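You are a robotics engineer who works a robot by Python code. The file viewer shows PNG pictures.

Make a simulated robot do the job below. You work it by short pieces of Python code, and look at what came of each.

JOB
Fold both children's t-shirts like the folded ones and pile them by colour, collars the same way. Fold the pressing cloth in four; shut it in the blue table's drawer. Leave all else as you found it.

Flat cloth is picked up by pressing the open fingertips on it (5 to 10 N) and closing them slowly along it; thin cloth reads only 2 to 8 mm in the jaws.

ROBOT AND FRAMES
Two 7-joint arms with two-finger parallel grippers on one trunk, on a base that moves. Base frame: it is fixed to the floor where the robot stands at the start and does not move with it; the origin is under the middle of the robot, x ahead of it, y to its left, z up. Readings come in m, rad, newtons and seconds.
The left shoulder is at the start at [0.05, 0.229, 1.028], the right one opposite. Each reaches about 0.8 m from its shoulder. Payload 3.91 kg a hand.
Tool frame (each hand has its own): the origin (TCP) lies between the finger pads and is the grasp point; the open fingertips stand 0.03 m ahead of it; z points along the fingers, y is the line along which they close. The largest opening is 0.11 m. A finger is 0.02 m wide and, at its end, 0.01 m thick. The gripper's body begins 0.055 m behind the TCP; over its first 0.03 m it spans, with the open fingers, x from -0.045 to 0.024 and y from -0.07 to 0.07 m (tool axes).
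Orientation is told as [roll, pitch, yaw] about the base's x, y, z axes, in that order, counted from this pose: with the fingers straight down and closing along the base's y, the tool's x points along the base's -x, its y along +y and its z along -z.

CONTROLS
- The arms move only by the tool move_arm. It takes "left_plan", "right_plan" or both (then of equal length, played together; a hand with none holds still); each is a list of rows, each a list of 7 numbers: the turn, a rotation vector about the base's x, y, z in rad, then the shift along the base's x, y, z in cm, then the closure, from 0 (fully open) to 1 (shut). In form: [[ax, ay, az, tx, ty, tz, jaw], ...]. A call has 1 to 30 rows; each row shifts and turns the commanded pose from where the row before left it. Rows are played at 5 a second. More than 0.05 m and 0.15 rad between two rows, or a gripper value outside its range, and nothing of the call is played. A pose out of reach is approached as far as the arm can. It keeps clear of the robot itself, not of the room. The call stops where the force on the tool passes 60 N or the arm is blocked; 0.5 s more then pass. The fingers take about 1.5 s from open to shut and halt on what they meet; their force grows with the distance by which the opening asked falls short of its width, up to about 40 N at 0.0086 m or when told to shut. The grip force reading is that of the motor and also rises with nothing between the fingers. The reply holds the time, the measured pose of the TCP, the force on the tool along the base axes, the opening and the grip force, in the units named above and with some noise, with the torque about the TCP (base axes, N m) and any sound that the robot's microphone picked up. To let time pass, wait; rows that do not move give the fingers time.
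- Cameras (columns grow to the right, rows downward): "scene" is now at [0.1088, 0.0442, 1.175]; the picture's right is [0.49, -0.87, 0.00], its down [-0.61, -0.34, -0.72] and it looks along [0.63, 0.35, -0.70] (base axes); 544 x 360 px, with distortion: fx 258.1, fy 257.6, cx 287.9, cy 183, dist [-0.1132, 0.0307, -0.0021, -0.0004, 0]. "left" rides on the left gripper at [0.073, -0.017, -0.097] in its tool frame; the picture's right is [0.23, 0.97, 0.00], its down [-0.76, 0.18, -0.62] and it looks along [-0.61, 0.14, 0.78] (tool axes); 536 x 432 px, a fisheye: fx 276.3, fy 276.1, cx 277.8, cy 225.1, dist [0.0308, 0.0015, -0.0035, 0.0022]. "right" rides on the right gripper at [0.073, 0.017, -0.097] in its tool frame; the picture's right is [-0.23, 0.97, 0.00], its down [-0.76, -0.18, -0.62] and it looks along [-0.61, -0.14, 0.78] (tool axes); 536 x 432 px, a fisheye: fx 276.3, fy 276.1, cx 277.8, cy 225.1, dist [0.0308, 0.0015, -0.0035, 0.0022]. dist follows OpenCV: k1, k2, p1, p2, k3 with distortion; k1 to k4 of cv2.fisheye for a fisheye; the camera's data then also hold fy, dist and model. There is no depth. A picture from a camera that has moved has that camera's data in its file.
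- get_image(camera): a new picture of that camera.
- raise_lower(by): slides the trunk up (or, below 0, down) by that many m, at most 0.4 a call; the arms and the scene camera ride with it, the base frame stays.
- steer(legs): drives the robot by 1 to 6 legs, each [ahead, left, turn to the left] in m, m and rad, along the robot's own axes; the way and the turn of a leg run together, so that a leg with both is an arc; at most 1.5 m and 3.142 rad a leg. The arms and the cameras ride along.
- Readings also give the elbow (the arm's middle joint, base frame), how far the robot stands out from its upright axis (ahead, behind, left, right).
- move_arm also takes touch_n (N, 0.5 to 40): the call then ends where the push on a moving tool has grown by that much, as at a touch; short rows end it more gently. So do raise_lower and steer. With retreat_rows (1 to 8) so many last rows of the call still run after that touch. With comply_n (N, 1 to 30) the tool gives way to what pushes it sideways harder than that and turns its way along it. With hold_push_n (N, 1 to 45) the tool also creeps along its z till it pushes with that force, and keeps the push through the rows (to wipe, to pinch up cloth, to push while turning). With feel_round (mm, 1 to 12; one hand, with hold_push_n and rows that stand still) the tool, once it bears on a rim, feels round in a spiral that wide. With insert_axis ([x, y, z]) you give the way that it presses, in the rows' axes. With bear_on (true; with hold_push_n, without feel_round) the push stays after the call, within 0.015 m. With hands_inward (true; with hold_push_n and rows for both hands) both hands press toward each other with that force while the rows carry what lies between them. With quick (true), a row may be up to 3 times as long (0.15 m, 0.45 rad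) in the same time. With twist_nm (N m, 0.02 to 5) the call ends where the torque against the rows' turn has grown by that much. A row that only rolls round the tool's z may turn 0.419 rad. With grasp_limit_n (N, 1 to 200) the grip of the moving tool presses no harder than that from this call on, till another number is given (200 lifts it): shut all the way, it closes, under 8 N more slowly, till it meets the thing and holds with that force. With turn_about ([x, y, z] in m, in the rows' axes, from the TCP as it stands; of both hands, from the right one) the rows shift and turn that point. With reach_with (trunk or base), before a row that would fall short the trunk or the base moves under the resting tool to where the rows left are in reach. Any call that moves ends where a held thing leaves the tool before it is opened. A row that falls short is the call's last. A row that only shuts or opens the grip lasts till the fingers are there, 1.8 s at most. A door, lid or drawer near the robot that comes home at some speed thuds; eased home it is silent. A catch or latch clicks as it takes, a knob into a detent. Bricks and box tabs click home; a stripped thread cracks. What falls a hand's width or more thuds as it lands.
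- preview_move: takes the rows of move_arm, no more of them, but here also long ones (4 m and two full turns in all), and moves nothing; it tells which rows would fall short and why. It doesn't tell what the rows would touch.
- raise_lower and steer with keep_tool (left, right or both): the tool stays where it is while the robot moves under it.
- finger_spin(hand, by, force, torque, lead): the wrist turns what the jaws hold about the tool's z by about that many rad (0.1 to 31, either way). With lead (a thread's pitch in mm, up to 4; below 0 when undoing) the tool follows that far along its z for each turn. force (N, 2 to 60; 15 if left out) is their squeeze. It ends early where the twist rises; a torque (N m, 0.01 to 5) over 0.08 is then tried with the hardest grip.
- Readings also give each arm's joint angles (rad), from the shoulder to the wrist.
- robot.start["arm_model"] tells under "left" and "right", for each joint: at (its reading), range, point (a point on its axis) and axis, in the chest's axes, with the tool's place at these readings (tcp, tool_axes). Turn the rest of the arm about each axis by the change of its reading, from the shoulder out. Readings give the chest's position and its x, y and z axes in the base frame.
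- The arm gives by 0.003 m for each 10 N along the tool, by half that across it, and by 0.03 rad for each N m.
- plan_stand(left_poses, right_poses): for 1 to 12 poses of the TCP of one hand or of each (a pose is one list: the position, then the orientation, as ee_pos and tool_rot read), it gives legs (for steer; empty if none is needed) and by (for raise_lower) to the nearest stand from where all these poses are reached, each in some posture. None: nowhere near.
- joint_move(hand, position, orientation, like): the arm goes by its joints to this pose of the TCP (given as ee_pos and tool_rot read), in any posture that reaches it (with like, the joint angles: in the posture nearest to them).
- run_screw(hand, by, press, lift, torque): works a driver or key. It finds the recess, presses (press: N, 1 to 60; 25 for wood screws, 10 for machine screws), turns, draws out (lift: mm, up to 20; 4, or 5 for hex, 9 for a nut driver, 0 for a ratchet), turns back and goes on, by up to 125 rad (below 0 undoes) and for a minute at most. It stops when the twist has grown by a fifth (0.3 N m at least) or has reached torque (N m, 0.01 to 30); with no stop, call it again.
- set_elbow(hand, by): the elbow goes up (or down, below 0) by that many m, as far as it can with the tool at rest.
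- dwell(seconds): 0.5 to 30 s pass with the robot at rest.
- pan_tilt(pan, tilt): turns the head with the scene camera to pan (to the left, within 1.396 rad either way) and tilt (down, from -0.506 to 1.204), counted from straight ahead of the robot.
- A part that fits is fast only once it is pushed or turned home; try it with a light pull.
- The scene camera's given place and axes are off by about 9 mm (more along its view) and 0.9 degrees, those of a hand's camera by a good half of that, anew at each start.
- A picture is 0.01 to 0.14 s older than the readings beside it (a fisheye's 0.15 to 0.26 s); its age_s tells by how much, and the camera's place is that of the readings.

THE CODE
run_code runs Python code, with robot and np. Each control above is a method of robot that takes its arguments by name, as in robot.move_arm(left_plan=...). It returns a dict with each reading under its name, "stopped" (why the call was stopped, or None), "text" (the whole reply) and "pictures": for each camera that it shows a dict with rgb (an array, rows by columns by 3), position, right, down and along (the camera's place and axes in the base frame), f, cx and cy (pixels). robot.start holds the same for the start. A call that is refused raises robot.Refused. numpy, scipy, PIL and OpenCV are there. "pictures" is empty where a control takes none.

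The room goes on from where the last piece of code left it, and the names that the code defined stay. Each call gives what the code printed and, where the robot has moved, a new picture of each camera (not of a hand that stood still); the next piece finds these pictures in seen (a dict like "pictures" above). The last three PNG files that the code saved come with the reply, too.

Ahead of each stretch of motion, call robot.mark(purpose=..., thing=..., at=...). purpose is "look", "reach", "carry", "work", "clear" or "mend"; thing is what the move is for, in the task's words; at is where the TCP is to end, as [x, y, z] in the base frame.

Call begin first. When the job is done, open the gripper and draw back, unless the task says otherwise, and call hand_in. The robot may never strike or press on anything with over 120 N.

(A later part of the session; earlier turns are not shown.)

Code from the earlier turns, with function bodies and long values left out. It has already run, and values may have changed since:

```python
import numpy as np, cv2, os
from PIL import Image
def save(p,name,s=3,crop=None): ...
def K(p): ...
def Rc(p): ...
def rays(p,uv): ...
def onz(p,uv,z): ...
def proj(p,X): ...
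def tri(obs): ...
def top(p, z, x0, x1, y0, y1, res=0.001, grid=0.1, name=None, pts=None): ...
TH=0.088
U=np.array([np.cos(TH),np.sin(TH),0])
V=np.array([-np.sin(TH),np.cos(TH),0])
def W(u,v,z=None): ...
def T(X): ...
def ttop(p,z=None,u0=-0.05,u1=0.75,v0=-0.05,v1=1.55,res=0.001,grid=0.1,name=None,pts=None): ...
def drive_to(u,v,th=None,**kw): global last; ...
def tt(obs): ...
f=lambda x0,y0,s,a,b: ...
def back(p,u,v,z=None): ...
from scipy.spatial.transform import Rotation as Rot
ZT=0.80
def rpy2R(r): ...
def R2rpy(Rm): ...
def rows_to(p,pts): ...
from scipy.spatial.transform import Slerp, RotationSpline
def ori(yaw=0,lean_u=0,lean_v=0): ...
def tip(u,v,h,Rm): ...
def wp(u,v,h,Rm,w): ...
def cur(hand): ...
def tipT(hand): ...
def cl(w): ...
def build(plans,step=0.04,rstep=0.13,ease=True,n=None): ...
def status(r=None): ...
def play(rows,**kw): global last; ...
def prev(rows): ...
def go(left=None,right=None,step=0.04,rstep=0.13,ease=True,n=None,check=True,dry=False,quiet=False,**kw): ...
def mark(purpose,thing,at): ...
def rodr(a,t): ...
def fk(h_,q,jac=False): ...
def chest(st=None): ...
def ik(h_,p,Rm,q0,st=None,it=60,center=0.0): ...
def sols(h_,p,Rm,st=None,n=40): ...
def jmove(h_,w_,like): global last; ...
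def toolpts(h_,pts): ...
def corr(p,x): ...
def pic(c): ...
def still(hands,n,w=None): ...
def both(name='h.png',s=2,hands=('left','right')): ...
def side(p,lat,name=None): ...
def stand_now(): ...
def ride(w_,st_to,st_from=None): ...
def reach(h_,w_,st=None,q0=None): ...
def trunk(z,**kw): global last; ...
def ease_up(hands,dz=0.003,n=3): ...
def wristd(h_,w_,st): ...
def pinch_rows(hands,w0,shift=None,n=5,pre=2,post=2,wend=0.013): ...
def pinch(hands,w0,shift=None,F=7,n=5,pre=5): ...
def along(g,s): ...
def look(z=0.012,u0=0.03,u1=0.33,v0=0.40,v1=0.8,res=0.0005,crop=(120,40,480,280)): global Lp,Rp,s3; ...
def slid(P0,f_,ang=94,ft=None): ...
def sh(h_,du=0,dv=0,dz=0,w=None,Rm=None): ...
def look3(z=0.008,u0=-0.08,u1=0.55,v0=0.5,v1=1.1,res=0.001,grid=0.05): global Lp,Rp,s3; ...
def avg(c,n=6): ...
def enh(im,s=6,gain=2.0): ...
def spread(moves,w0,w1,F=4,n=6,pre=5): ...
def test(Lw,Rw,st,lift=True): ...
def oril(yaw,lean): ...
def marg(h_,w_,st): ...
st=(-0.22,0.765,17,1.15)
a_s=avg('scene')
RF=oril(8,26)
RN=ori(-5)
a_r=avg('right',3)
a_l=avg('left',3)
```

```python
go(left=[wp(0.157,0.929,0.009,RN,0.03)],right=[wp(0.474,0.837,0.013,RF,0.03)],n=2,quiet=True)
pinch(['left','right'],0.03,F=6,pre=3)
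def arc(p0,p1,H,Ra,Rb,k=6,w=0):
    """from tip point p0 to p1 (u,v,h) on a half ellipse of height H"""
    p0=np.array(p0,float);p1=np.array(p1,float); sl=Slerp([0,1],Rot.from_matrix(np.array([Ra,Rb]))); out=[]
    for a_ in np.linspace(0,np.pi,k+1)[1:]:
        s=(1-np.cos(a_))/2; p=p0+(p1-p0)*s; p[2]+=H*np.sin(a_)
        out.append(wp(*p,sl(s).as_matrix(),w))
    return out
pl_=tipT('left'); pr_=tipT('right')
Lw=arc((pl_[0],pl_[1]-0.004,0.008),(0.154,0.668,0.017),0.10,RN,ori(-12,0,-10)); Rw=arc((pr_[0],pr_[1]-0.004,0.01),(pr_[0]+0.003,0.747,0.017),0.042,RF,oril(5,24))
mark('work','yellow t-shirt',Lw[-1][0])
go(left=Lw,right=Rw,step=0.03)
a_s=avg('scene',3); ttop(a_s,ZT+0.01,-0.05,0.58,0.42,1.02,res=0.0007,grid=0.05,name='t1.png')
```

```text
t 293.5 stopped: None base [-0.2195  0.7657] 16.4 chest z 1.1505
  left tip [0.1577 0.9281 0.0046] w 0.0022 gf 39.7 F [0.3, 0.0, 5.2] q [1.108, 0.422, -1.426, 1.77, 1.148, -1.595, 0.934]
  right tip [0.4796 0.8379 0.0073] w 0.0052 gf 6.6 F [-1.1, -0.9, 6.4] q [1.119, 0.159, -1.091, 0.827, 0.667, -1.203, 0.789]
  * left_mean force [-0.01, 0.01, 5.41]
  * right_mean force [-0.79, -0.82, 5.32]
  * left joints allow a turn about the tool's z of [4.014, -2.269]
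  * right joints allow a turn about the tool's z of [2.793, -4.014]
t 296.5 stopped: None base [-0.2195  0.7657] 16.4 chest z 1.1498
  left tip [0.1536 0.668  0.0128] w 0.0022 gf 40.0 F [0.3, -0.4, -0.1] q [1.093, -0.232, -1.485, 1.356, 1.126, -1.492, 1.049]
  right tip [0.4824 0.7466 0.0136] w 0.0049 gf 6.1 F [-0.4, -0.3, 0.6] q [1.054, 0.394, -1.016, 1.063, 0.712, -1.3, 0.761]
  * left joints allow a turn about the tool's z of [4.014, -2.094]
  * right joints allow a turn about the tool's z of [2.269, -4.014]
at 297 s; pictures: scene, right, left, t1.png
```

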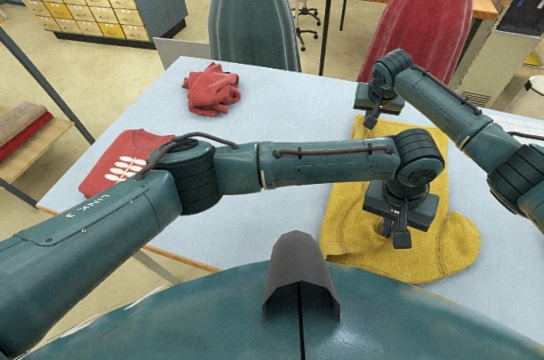

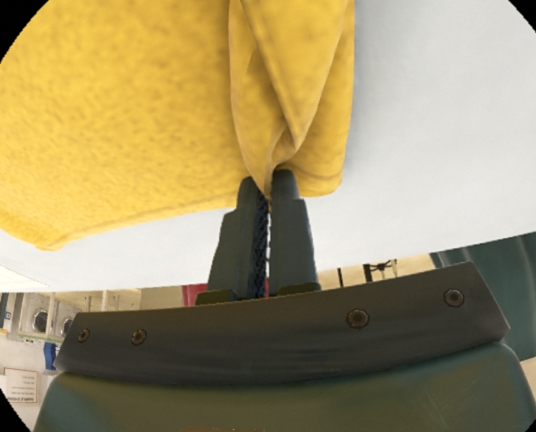

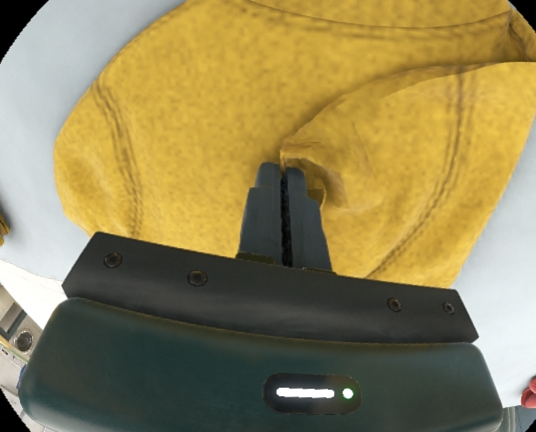

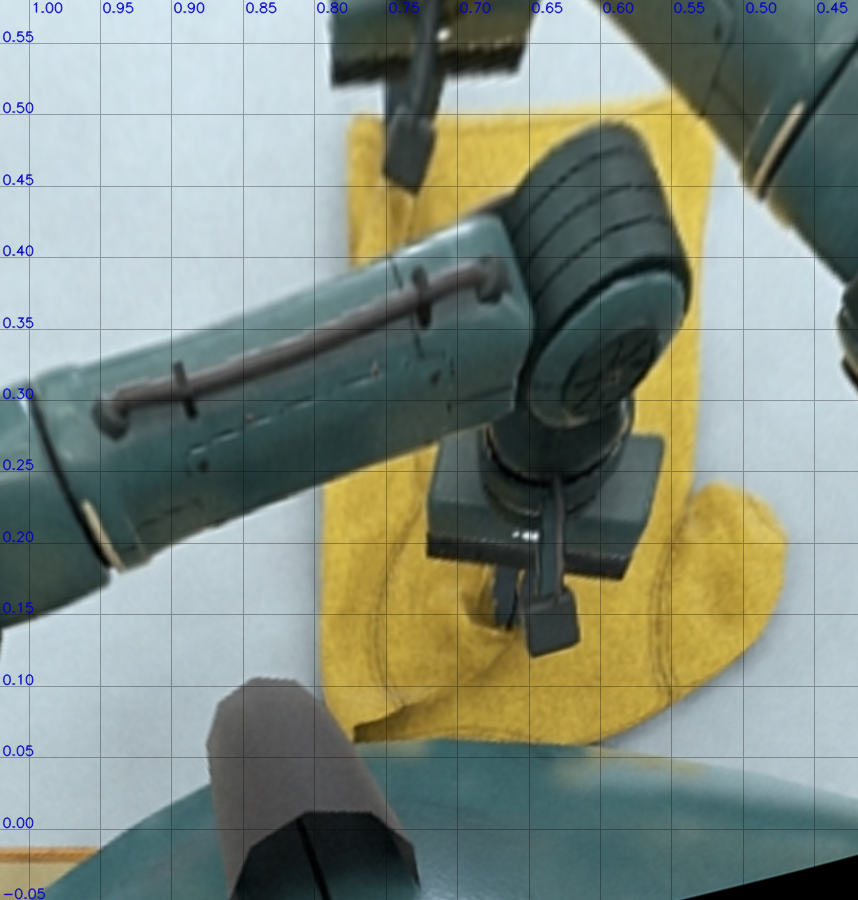

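```python
RN2=ori(-12,0,-10); RF2=oril(5,24)
mark('clear','yellow t-shirt',tip(0.14,0.66,0.09,RN2))
Lw=[wp(0.154,0.659,0.016,RN2,0),wp(0.154,0.659,0.018,RN2,0.05),wp(0.154,0.645,0.018,RN2,0.05),wp(0.154,0.612,0.019,ori(-12,0,-13),0.05),wp(0.15,0.62,0.06,ori(-12,0,-13),0.05)]
Rw=[wp(0.482,0.738,0.015,RF2,0),wp(0.482,0.738,0.016,RF2,0.055),wp(0.481,0.724,0.0155,RF2,0.055),wp(0.479,0.675,0.0155,RF2,0.055),wp(0.46,0.66,0.06,RF2,0.05)]
go(left=Lw,right=Rw,step=0.025,quiet=True)
st=(-0.22,0.64,-17,1.15)
mark('reach','yellow t-shirt',tip(0.42,0.70,0.11,oril(-10,22)))
go(left=[ride(wp(0.41,0.72,0.13,oril(-10,20),0.035),st)],right=[ride(wp(0.13,0.42,0.12,ori(5),0.035),st)],dry=True)
print([T(x[0]) for x in (ride(wp(0.41,0.72,0.13,oril(-10,20),0.035),st),ride(wp(0.13,0.42,0.12,ori(5),0.035),st))])
```

```text
16 every row is in reach
[array([0.2527, 1.1755, 0.9581]), array([0.1938, 0.775 , 0.9499])]
at 300 s; pictures: scene, right, left
```

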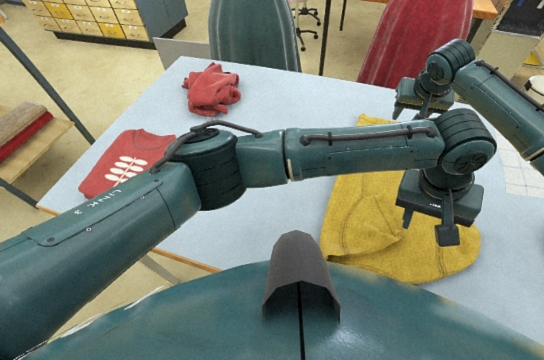

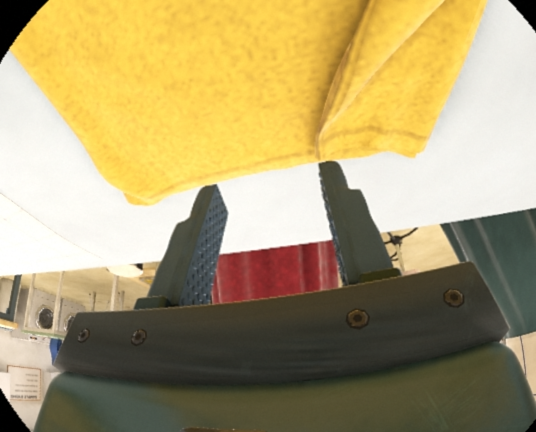

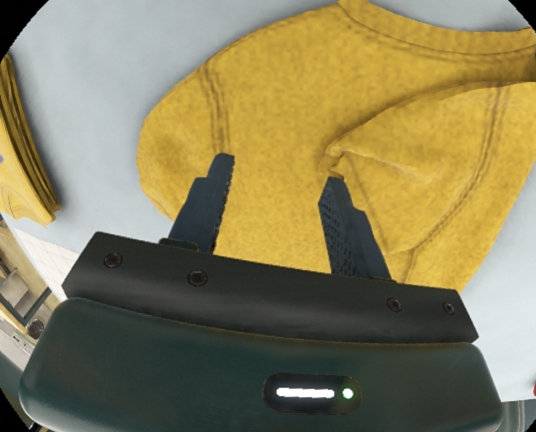

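```python
go(left=[sh('left',0,0.08,0.06),ride(wp(0.41,0.70,0.13,oril(-10,20),0.035),st)],right=[sh('right',0,0,0.06),ride(wp(0.13,0.42,0.12,ori(5),0.035),st)],step=0.048,rstep=0.145,quiet=True)
drive_to(st[0],st[1],TH+np.radians(st[2])); status()
a_s=avg('scene'); a_r=avg('right'); a_l=avg('left')
ttop(a_s,ZT+0.01,-0.05,0.58,0.42,0.9,res=0.0006,grid=0.05,name='t1.png')
Image.fromarray(np.hstack([ttop(a_l,ZT+0.008,0.23,0.58,0.48,0.85,res=0.0006,grid=0.05),ttop(a_r,ZT+0.008,-0.02,0.33,0.42,0.82,res=0.0006,grid=0.05)])).save('t2.png')
```

```text
[6.967853678803014e-05, -0.1274529771154924, -0.583705972839036] None [-0.219   0.6365  0.    ] -0.195
t 305.1 stopped: None base [-0.219   0.6365] -16.2 chest z 1.1513
  left tip [0.4123 0.7085 0.1299] w 0.0353 gf 0.2 F [0.3, -0.2, -0.6] q [1.264, 0.744, -1.169, 1.574, 1.073, -1.529, 0.866]
  right tip [0.1353 0.4241 0.1201] w 0.0349 gf 0.0 F [0.1, -0.2, -0.1] q [1.3, 0.6, -1.297, 1.979, 1.412, -1.766, 0.949]
at 305 s; pictures: scene, right, left, t1.png, t2.png
```

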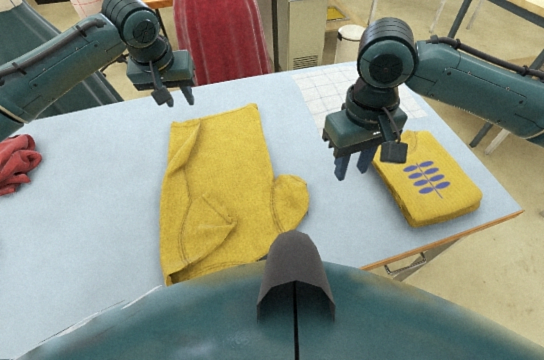

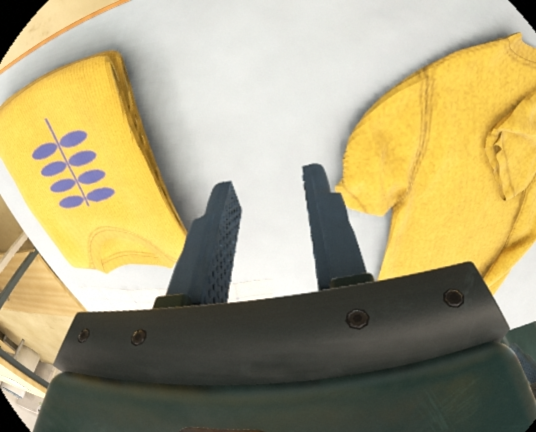

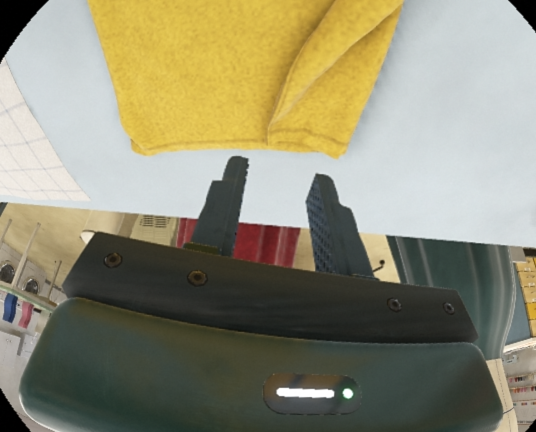

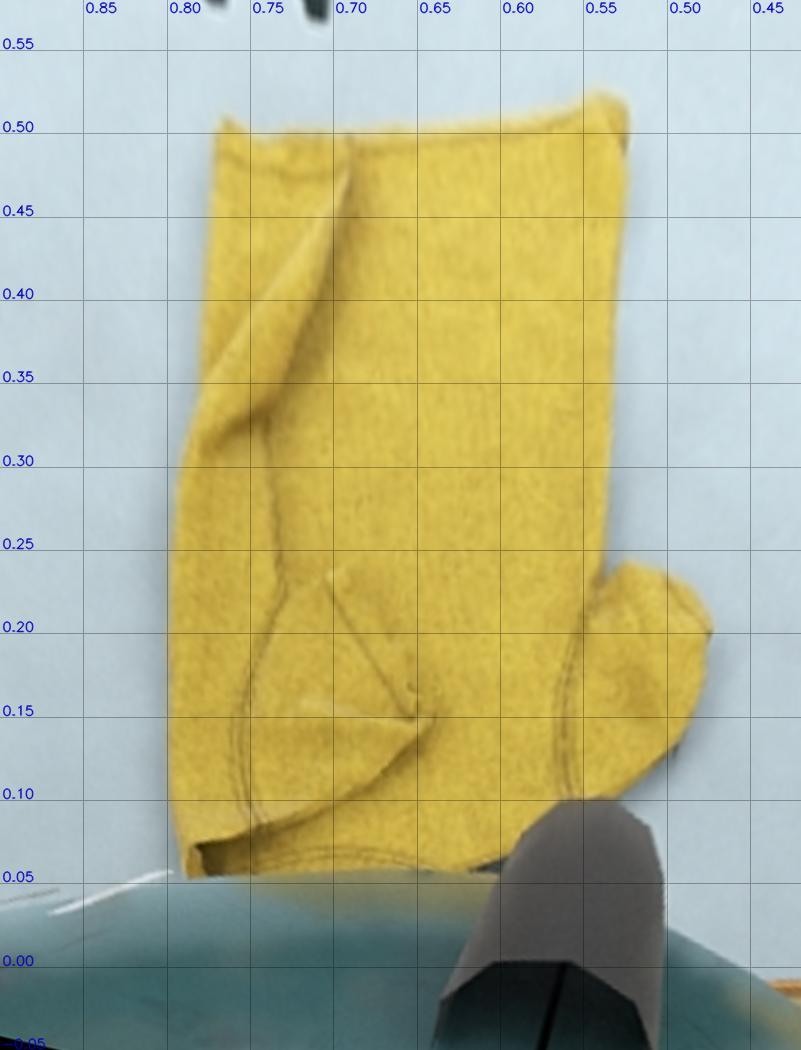

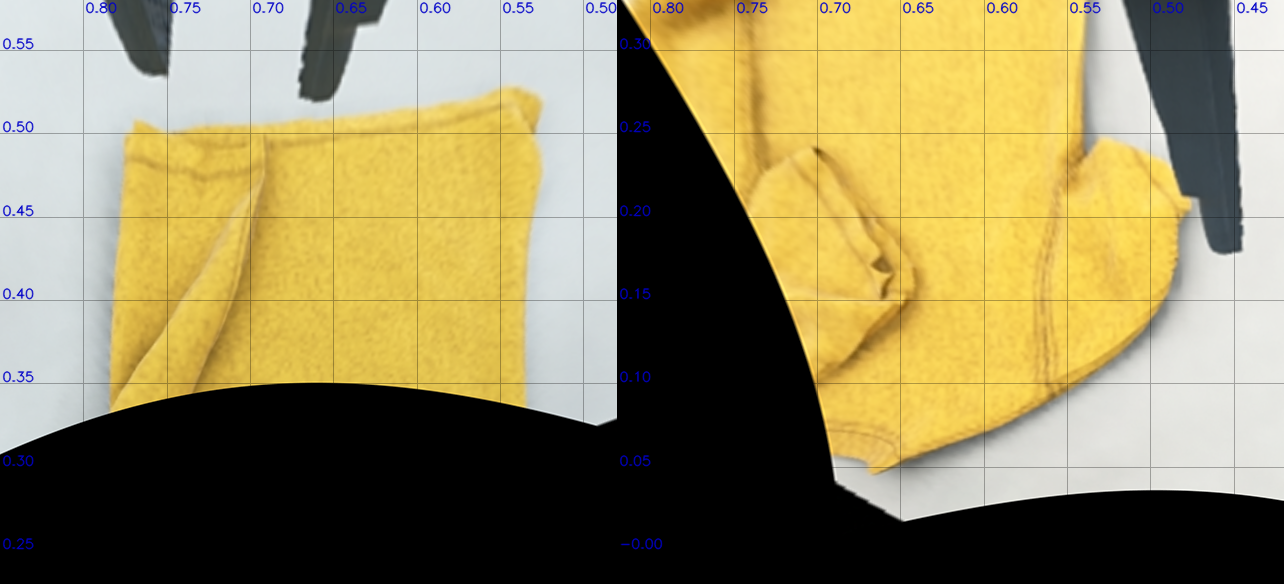

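```python
RS=ori(-10,10,-14); RF=oril(-8,28); RN=ori(5)
mark('work','yellow t-shirt',tip(0.365,0.66,0.02,RS))
Lw=[wp(0.365,0.79,0.06,RS,0.03),wp(0.362,0.782,0.0215,RS,0.03),wp(0.362,0.74,0.0195,RS,0.03),wp(0.365,0.675,0.0185,RS,0.03),wp(0.41,0.62,0.06,ori(-9,20,-5),0.03),wp(0.485,0.548,0.05,RF,0.03),wp(0.497,0.543,0.022,RF,0.03)]
Rw=[wp(0.138,0.432,0.11,RN,0.035),wp(0.14,0.44,0.10,RN,0.035),wp(0.143,0.45,0.09,RN,0.035),wp(0.147,0.465,0.075,RN,0.035),wp(0.152,0.485,0.06,RN,0.035),wp(0.158,0.502,0.04,RN,0.035),wp(0.16,0.506,0.022,RN,0.035)]
go(left=Lw,right=Rw,step=0.033)
a_r=avg('right',3); a_l=avg('left',3);a_s=avg('scene',3)
Image.fromarray(np.hstack([ttop(a_l,ZT+0.008,0.42,0.58,0.47,0.62,res=0.0003,grid=0.02),ttop(a_r,ZT+0.01,0.08,0.24,0.44,0.59,res=0.0003,grid=0.02)])).save('t2.png')
```

```text
t 309.3 stopped: None base [-0.219   0.6362] -16.2 chest z 1.1509
  left tip [0.4964 0.5423 0.022 ] w 0.0293 gf 0.0 F [0.4, -0.2, -0.7] q [1.243, 0.082, -1.29, 0.661, 0.834, -1.1, 0.792]
  right tip [0.1599 0.506  0.023 ] w 0.0349 gf 0.1 F [0.0, -0.3, -0.1] q [1.159, 0.332, -1.443, 1.758, 1.189, -1.628, 1.023]
  * left joints allow a turn about the tool's z of [3.84, -2.269]
  * right joints allow a turn about the tool's z of [2.269, -4.014]
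at 309 s; pictures: scene, right, left, t2.png
```

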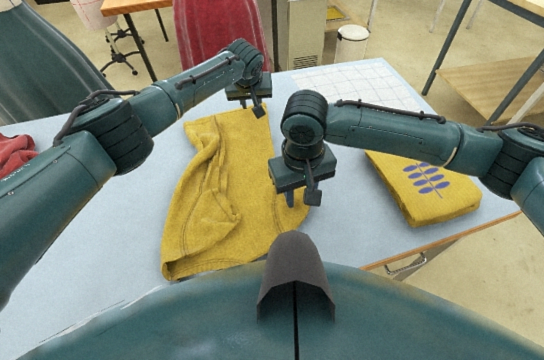

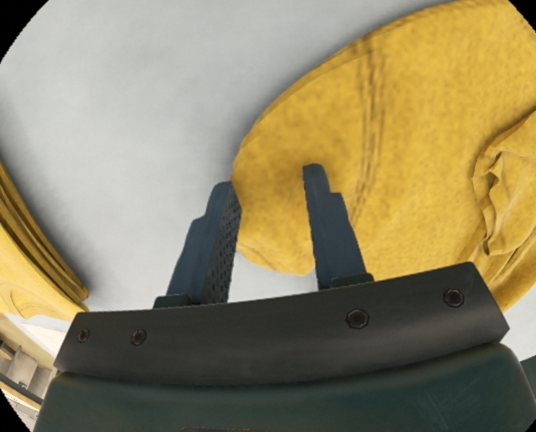

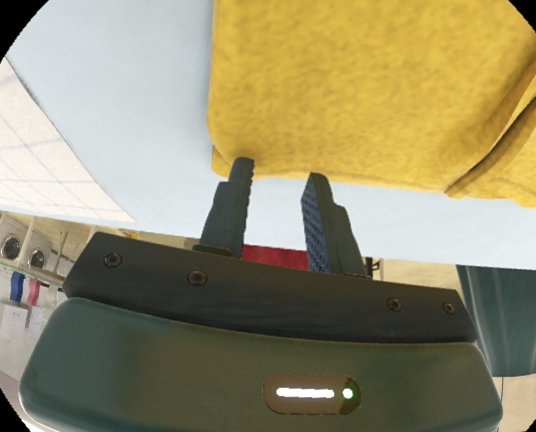

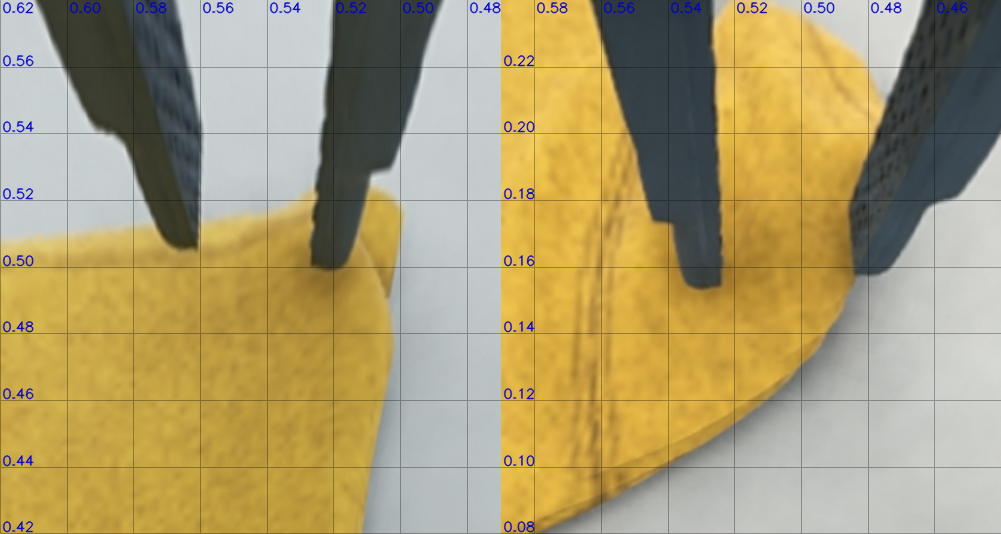

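```python
a_s=avg('scene'); ttop(a_s,ZT+0.01,-0.0,0.58,0.45,0.85,res=0.0006,grid=0.05,name='t1.png')
Image.fromarray(enh(a_s['rgb'][95:290,145:290],5,1.8)).save('s.png')
```

```text
at 309 s; pictures: t1.png, s.png
```

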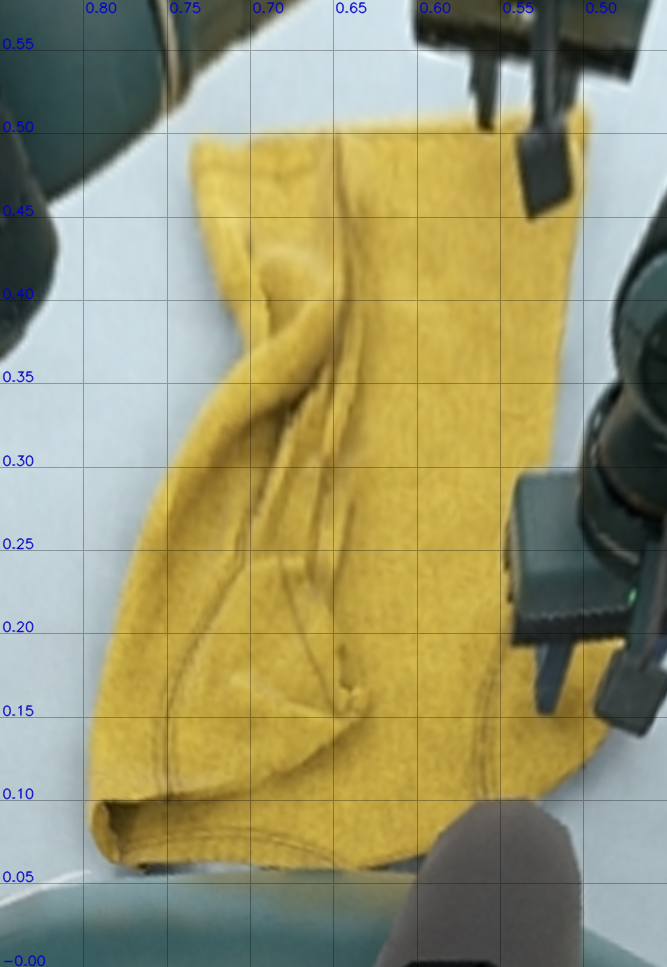

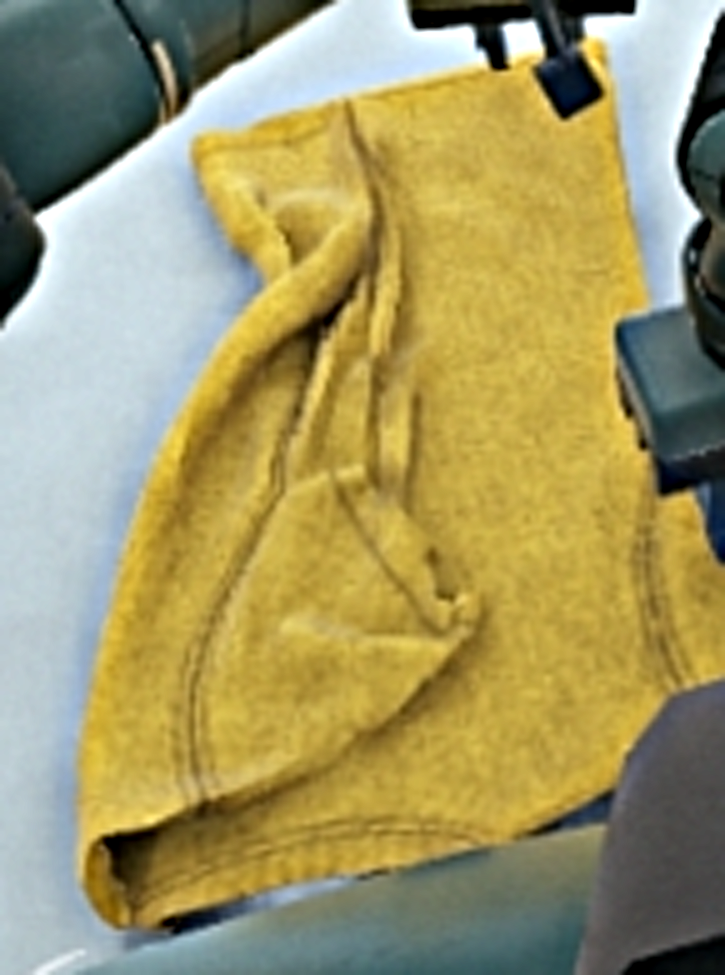

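```python
RL=oril(-5,8); RR=oril(0,12)
mark('mend','yellow t-shirt',tip(0.38,0.785,0.012,RL))
go(left=[wp(0.48,0.56,0.055,oril(-8,25),0.02),wp(0.40,0.68,0.06,RL,0.0),wp(0.382,0.703,0.028,RL,0.0)],right=[wp(0.165,0.506,0.05,RN,0.03),wp(0.30,0.525,0.045,RR,0.02),wp(0.355,0.538,0.015,RR,0.015)],step=0.04)
n=7
dl=(-0.008*U+0.082*V)*100/n; dr=(0.012*V)*100/n
rows={'left_plan':[[0,0,0,0,0,0,1.0]]*6+[[0,0,0,*map(float,dl),1.0]]*n,'right_plan':[[0,0,0,0,0,0,cl(0.015)]]*6+[[0,0,0,*map(float,dr),cl(0.015)]]*n}
play(rows,hold_push_n=5); status()
a_s=avg('scene'); ttop(a_s,ZT+0.01,-0.0,0.58,0.45,0.85,res=0.0006,grid=0.05,name='t1.png')
a_l=avg('left'); Image.fromarray(enh(a_l['rgb'][0:260,60:460],2.5,1.8)).save('l.png')
```

```text
t 311.4 stopped: None base [-0.219   0.6362] -16.2 chest z 1.1508
  left tip [0.382  0.7028 0.028 ] w 0.0 gf 31.0 F [0.2, -0.5, -0.1] q [1.115, 0.656, -1.197, 1.429, 1.093, -1.513, 0.897]
  right tip [0.355  0.5377 0.0149] w 0.0149 gf 0.0 F [-0.5, 0.3, -0.1] q [1.25, -0.096, -1.41, 0.866, 1.07, -1.34, 0.684]
  * left joints allow a turn about the tool's z of [3.84, -3.142]
  * right joints allow a turn about the tool's z of [2.443, -3.665]
t 314.6 stopped: None base [-0.219   0.6362] -16.2 chest z 1.1512
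  left tip [0.3781 0.7814 0.0043] w 0.0 gf 30.3 F [-0.6, -6.1, 6.5] q [1.014, 0.853, -1.157, 1.501, 1.122, -1.414, 0.782]
  right tip [0.3576 0.5489 0.0059] w 0.0149 gf 0.0 F [-0.1, -1.1, 3.8] q [1.236, -0.147, -1.412, 0.796, 1.056, -1.314, 0.672]
  * left joints allow a turn about the tool's z of [3.84, -3.316]
  * right joints allow a turn about the tool's z of [2.443, -3.665]
at 315 s; pictures: scene, right, left, t1.png, l.png
```

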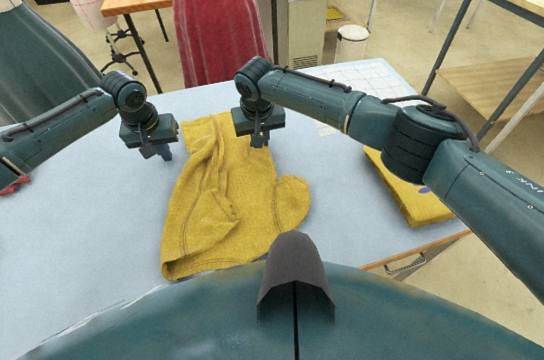

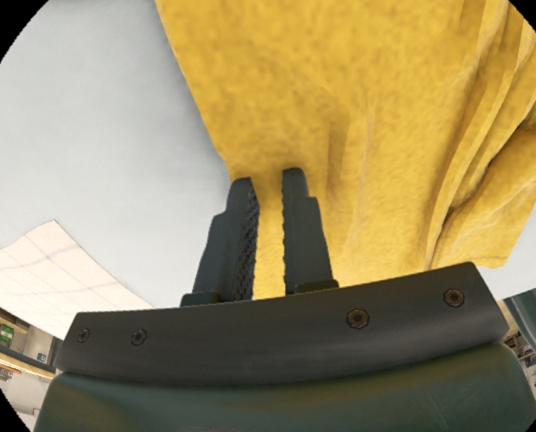

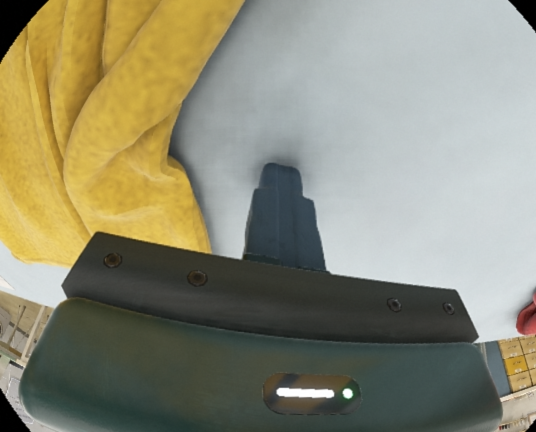

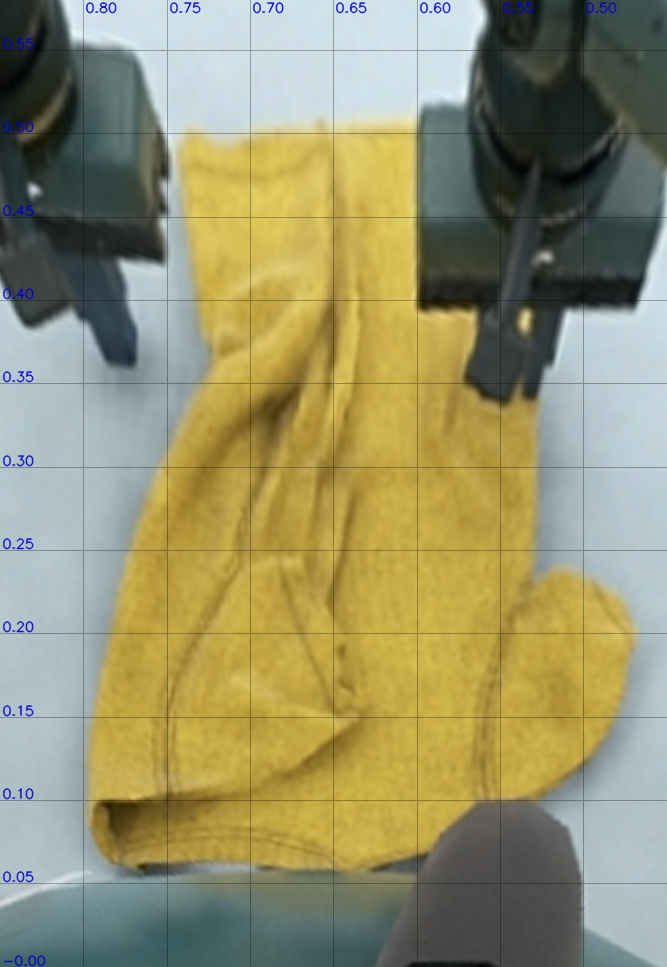

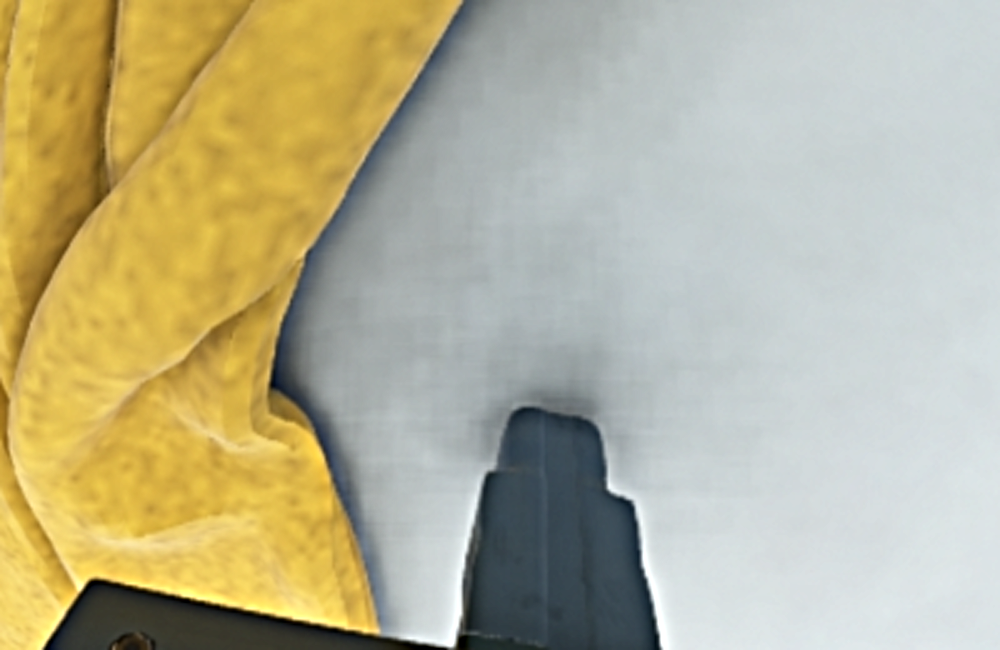

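```python
RL=ori(-5,8,-14)
mark('mend','yellow t-shirt',tip(0.365,0.76,0.012,RL))
go(left=[wp(0.376,0.77,0.045,ori(-5,8,-5),0.0),wp(0.365,0.712,0.055,RL,0.0),wp(0.362,0.703,0.024,RL,0.0)],step=0.035,quiet=True)
n=6
dl=(-0.003*U+0.058*V)*100/n
rows={'left_plan':[[0,0,0,0,0,0,1.0]]*5+[[0,0,0,*map(float,dl),1.0]]*n,'right_plan':[[0,0,0,0,0,0,cl(0.015)]]*(5+n)}
play(rows,hold_push_n=5); status()
a_s=avg('scene'); ttop(a_s,ZT+0.01,-0.0,0.58,0.45,0.85,res=0.0006,grid=0.05,name='t1.png')
a_l=avg('left'); Image.fromarray(enh(a_l['rgb'][0:260,60:460],2.5,1.8)).save('l.png')
```

```text
t 318.6 stopped: None base [-0.219   0.6362] -16.2 chest z 1.1511
  left tip [0.3629 0.7589 0.0099] w 0.0 gf 30.8 F [0.1, -3.1, 10.0] q [0.901, 0.918, -1.035, 1.58, 1.243, -1.276, 0.747]
  right tip [0.3575 0.5499 0.0054] w 0.0149 gf 0.0 F [-0.2, -0.7, 6.7] q [1.234, -0.15, -1.412, 0.791, 1.054, -1.311, 0.67]
  * left joints allow a turn about the tool's z of [3.665, -2.269]
  * right joints allow a turn about the tool's z of [2.443, -3.665]
at 319 s; pictures: scene, left, t1.png, l.png
```

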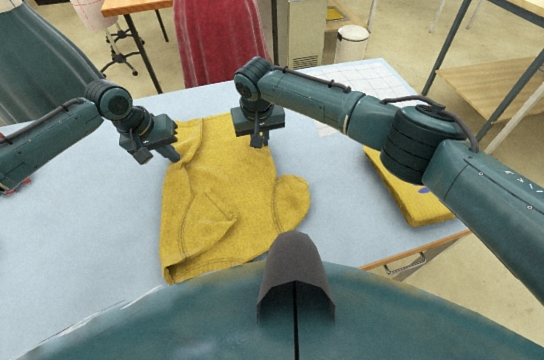

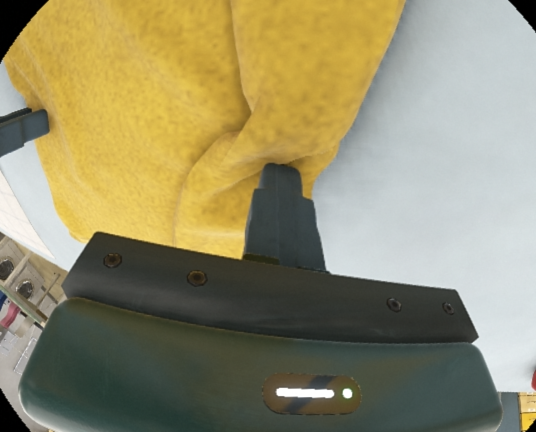

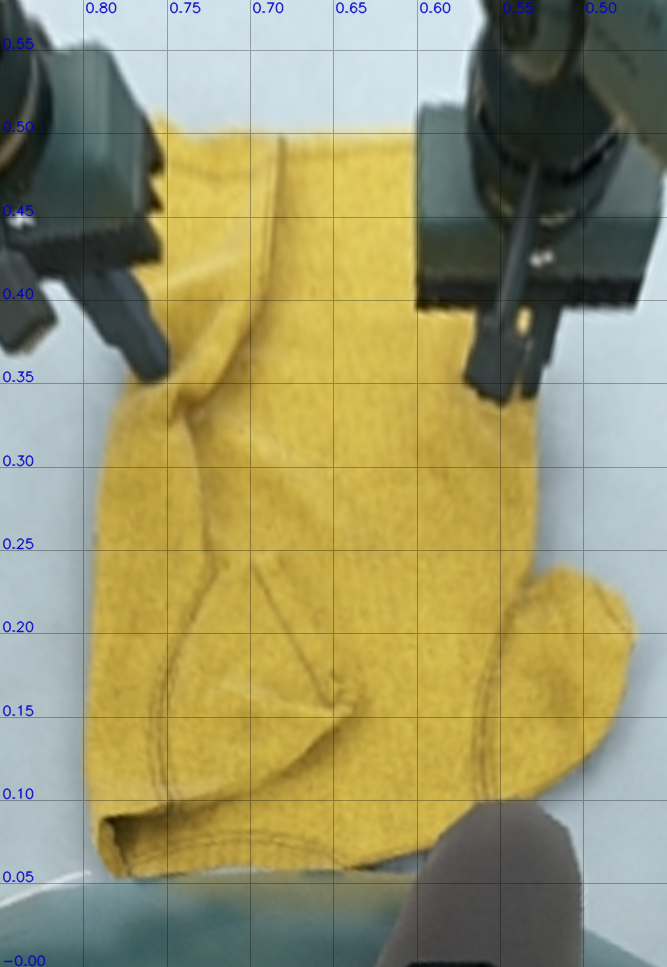

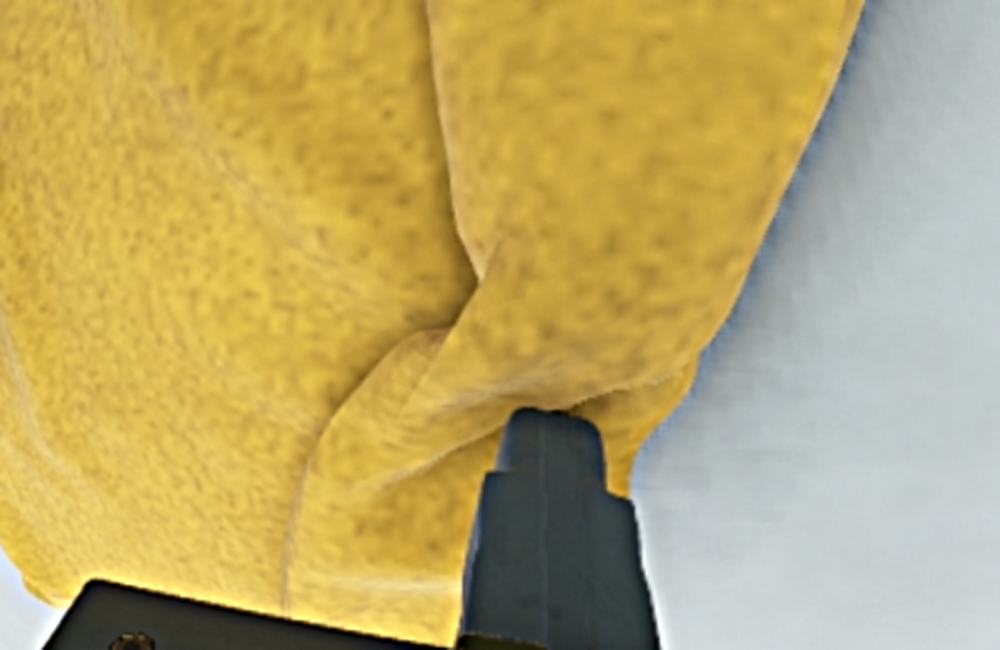

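```python
mark('reach','yellow t-shirt',tip(0.16,0.503,0.01,RN))
go(left=[sh('left',0,0.005,0.045),wp(0.44,0.66,0.07,oril(-7,20),0.02),wp(0.485,0.55,0.055,RF,0.03),wp(0.492,0.538,0.033,RF,0.03)],right=[sh('right',0,0,0.04),wp(0.22,0.50,0.06,RN,0.03),wp(0.165,0.502,0.045,RN,0.035),wp(0.16,0.502,0.025,RN,0.035)],step=0.04)
a_r=avg('right',3); a_l=avg('left',3);a_s=avg('scene',3)
ttop(a_s,ZT+0.01,-0.0,0.58,0.45,0.85,res=0.0007,grid=0.05,name='t1.png')
Image.fromarray(np.hstack([ttop(a_l,ZT+0.008,0.42,0.58,0.47,0.8,res=0.0004,grid=0.02),ttop(a_r,ZT+0.01,0.08,0.24,0.44,0.59,res=0.0004,grid=0.02)])).save('t2.png')
```

```text
t 321.7 stopped: None base [-0.219   0.6362] -16.2 chest z 1.1511
  left tip [0.4903 0.5405 0.0263] w 0.0304 gf 0.0 F [0.2, -0.1, -0.7] q [1.222, 0.084, -1.223, 0.703, 0.763, -1.154, 0.806]
  right tip [0.1598 0.5016 0.0214] w 0.034 gf 0.0 F [-0.1, -0.2, 0.0] q [1.115, 0.339, -1.396, 1.759, 1.155, -1.663, 0.998]
  * left joints allow a turn about the tool's z of [3.84, -2.443]
  * right joints allow a turn about the tool's z of [2.269, -4.014]
at 322 s; pictures: scene, right, left, t1.png, t2.png
```

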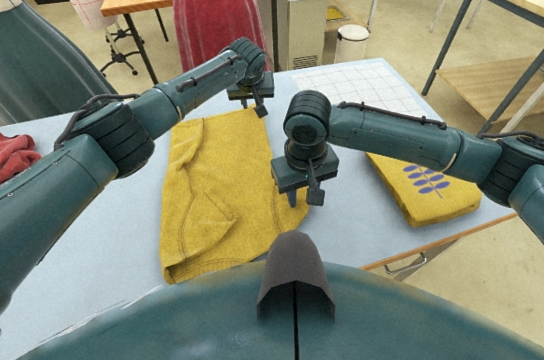

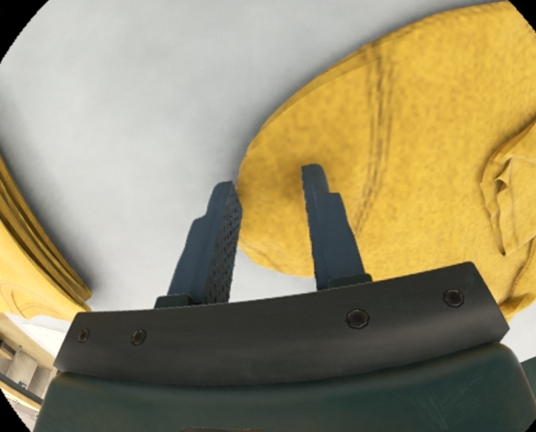

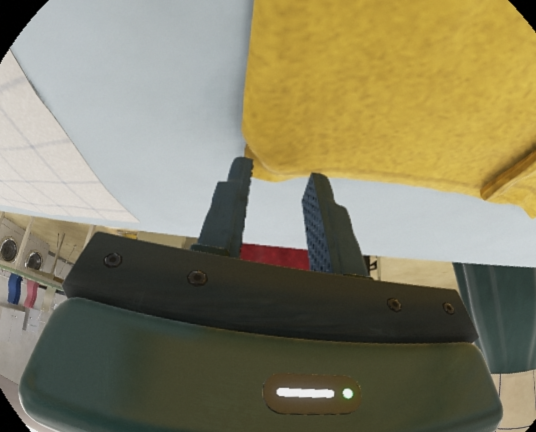

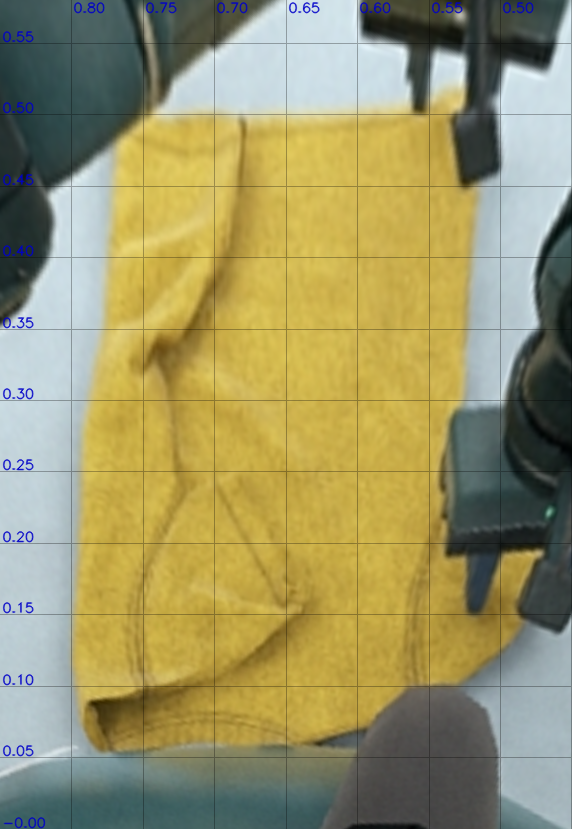

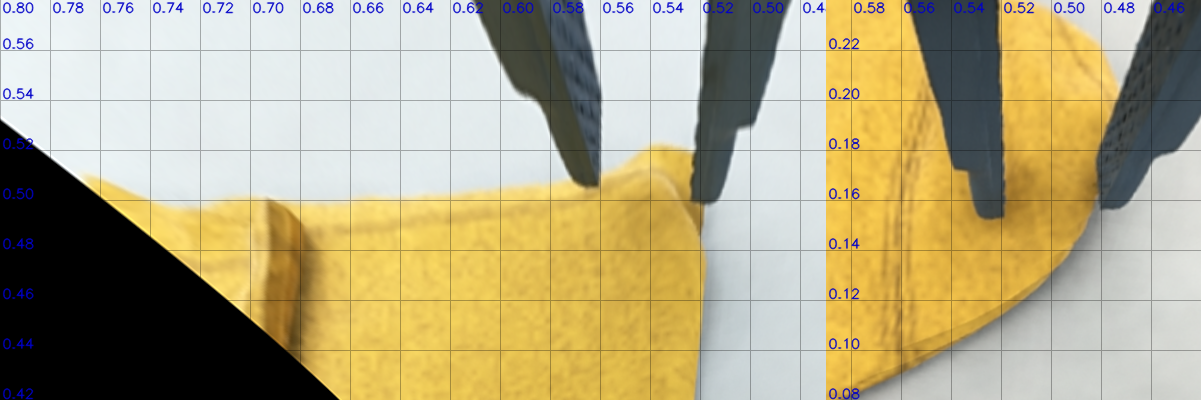

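```python
go(left=[wp(0.484,0.535,0.015,RF,0.03)],right=[wp(0.16,0.50,0.012,RN,0.035)],n=3,quiet=True)
rows={**pinch_rows(['left'],0.03,None,n=5,pre=4,post=1),**pinch_rows(['right'],0.035,None,n=5,pre=4,post=1)}
play(rows,hold_push_n=6); status()
pl_=tipT('left'); pr_=tipT('right')
RFe=ori(-6,26,-18); RNe=ori(12,0,8)
Lw=arc((pl_[0],pl_[1]+0.004,0.012),(pl_[0]+0.002,0.63,0.022),0.048,RF,RFe); Rw=arc((pr_[0],pr_[1]+0.004,0.01),(0.156,0.713,0.029),0.09,RN,RNe)
mark('work','yellow t-shirt',Rw[-1][0])
go(left=Lw,right=Rw,step=0.03)
a_s=avg('scene',3); ttop(a_s,ZT+0.012,-0.0,0.58,0.45,0.85,res=0.0007,grid=0.05,name='t1.png')
```

```text
t 330.8 stopped: None base [-0.219   0.6362] -16.2 chest z 1.1515
  left tip [0.4909 0.5319 0.0072] w 0.0048 gf 4.1 F [-1.0, -0.7, 6.2] q [1.203, 0.03, -1.222, 0.6, 0.754, -1.079, 0.771]
  right tip [0.1599 0.501  0.0036] w 0.0054 gf 6.4 F [0.5, 0.6, 5.8] q [1.1, 0.346, -1.433, 1.745, 1.124, -1.609, 0.99]
  * left_mean force [-0.56, -0.49, 5.4]
  * right_mean force [0.28, 0.5, 5.24]
  * left joints allow a turn about the tool's z of [3.84, -2.443]
  * right joints allow a turn about the tool's z of [2.269, -4.014]
t 333.8 stopped: None base [-0.219   0.6362] -16.2 chest z 1.1512
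  left tip [0.4927 0.632  0.0169] w 0.0024 gf 39.9 F [-0.1, -0.4, 0.2] q [1.037, 0.471, -1.035, 1.08, 0.939, -1.028, 0.686]
  right tip [0.1561 0.7122 0.0255] w 0.0053 gf 5.7 F [0.6, -0.4, 0.2] q [1.154, -0.194, -1.503, 1.4, 1.185, -1.517, 1.075]
  * left joints allow a turn about the tool's z of [3.84, -2.618]
  * right joints allow a turn about the tool's z of [2.269, -4.014]
at 334 s; pictures: scene, right, left, t1.png
```

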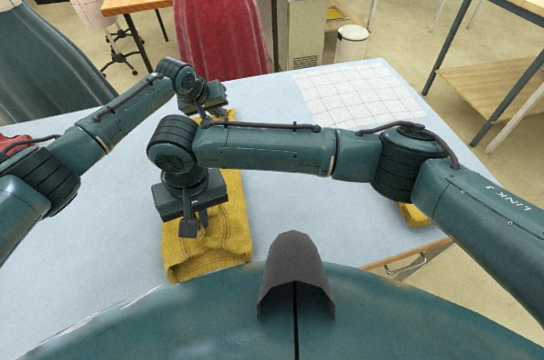

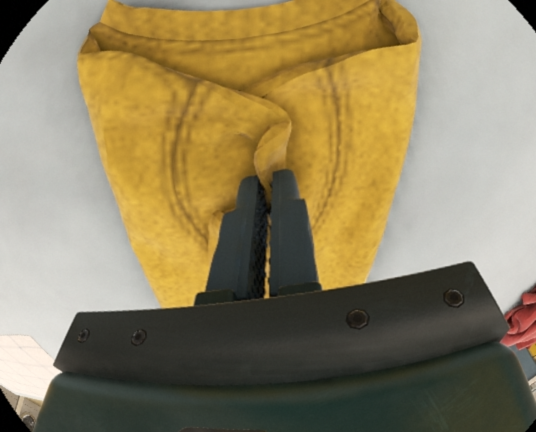

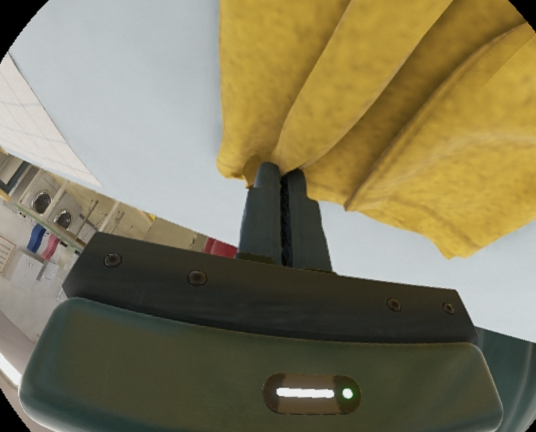

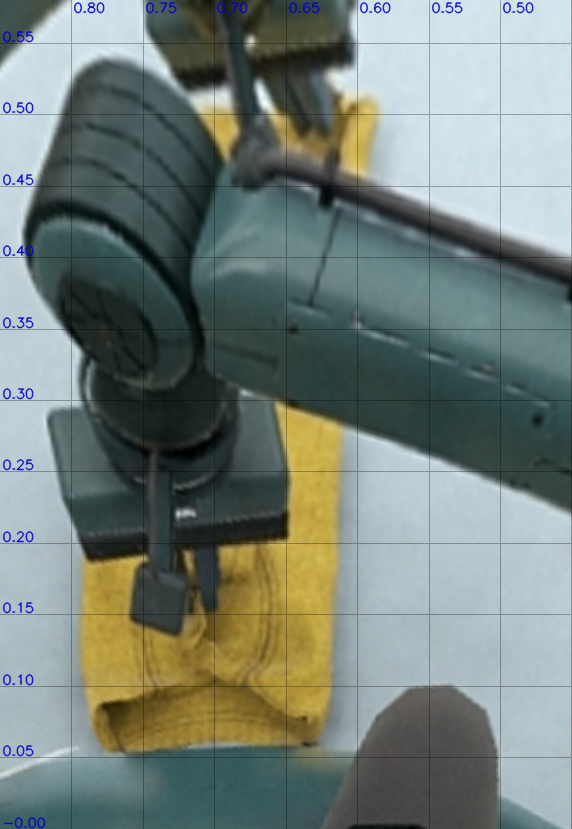

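```python
RF2=ori(-6,26,0)
mark('clear','yellow t-shirt',tip(0.16,0.74,0.08,RNe))
Lw=[wp(0.493,0.632,0.019,ori(-6,26,-8),0.012),wp(0.493,0.634,0.018,RF2,0.045),wp(0.492,0.65,0.0175,RF2,0.045),wp(0.49,0.685,0.02,RF2,0.045),wp(0.475,0.70,0.06,RF2,0.045)]
Rw=[wp(0.156,0.708,0.025,RNe,0.012),wp(0.156,0.708,0.028,RNe,0.05),wp(0.156,0.72,0.029,RNe,0.05),wp(0.156,0.75,0.031,ori(12,0,11),0.05),wp(0.156,0.745,0.075,ori(12,0,11),0.05)]
go(left=Lw,right=Rw,step=0.025,quiet=True)
st=(-0.215,0.68,0,1.15)
mark('reach','yellow t-shirt',tip(0.42,0.58,0.11,oril(0,22)))
go(left=[sh('left',-0.01,0,0.04),ride(wp(0.40,0.80,0.13,oril(0,20),0.035),st)],right=[sh('right',0,-0.08,0.05),ride(wp(0.38,0.54,0.13,oril(0,18),0.035),st)],step=0.048,rstep=0.145,quiet=True)
drive_to(st[0],st[1],TH+np.radians(st[2])); status()
a_s=avg('scene'); a_r=avg('right'); a_l=avg('left')
ttop(a_s,ZT+0.014,-0.0,0.58,0.5,0.88,res=0.0006,grid=0.05,name='t1.png')
Image.fromarray(np.hstack([ttop(a_l,ZT+0.012,0.28,0.58,0.53,0.83,res=0.0005,grid=0.05),ttop(a_r,ZT+0.012,0.28,0.58,0.53,0.83,res=0.0005,grid=0.05)])).save('t2.png')
```

```text
[-0.0021898371149555156, 0.04406618115500141, 0.28300000000000003] None [-0.211   0.6755  0.    ] 0.074
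t 340.8 stopped: None base [-0.211   0.6755] -0.8 chest z 1.1506
  left tip [0.4018 0.7914 0.1309] w 0.0352 gf 0.1 F [0.7, -0.2, -0.5] q [1.276, 0.391, -1.14, 1.358, 0.965, -1.578, 0.831]
  right tip [0.3782 0.532  0.1312] w 0.0347 gf 0.1 F [-0.3, -0.3, 0.2] q [1.351, 0.506, -1.272, 1.461, 1.107, -1.538, 0.897]
at 341 s; pictures: scene, right, left, t1.png, t2.png
```

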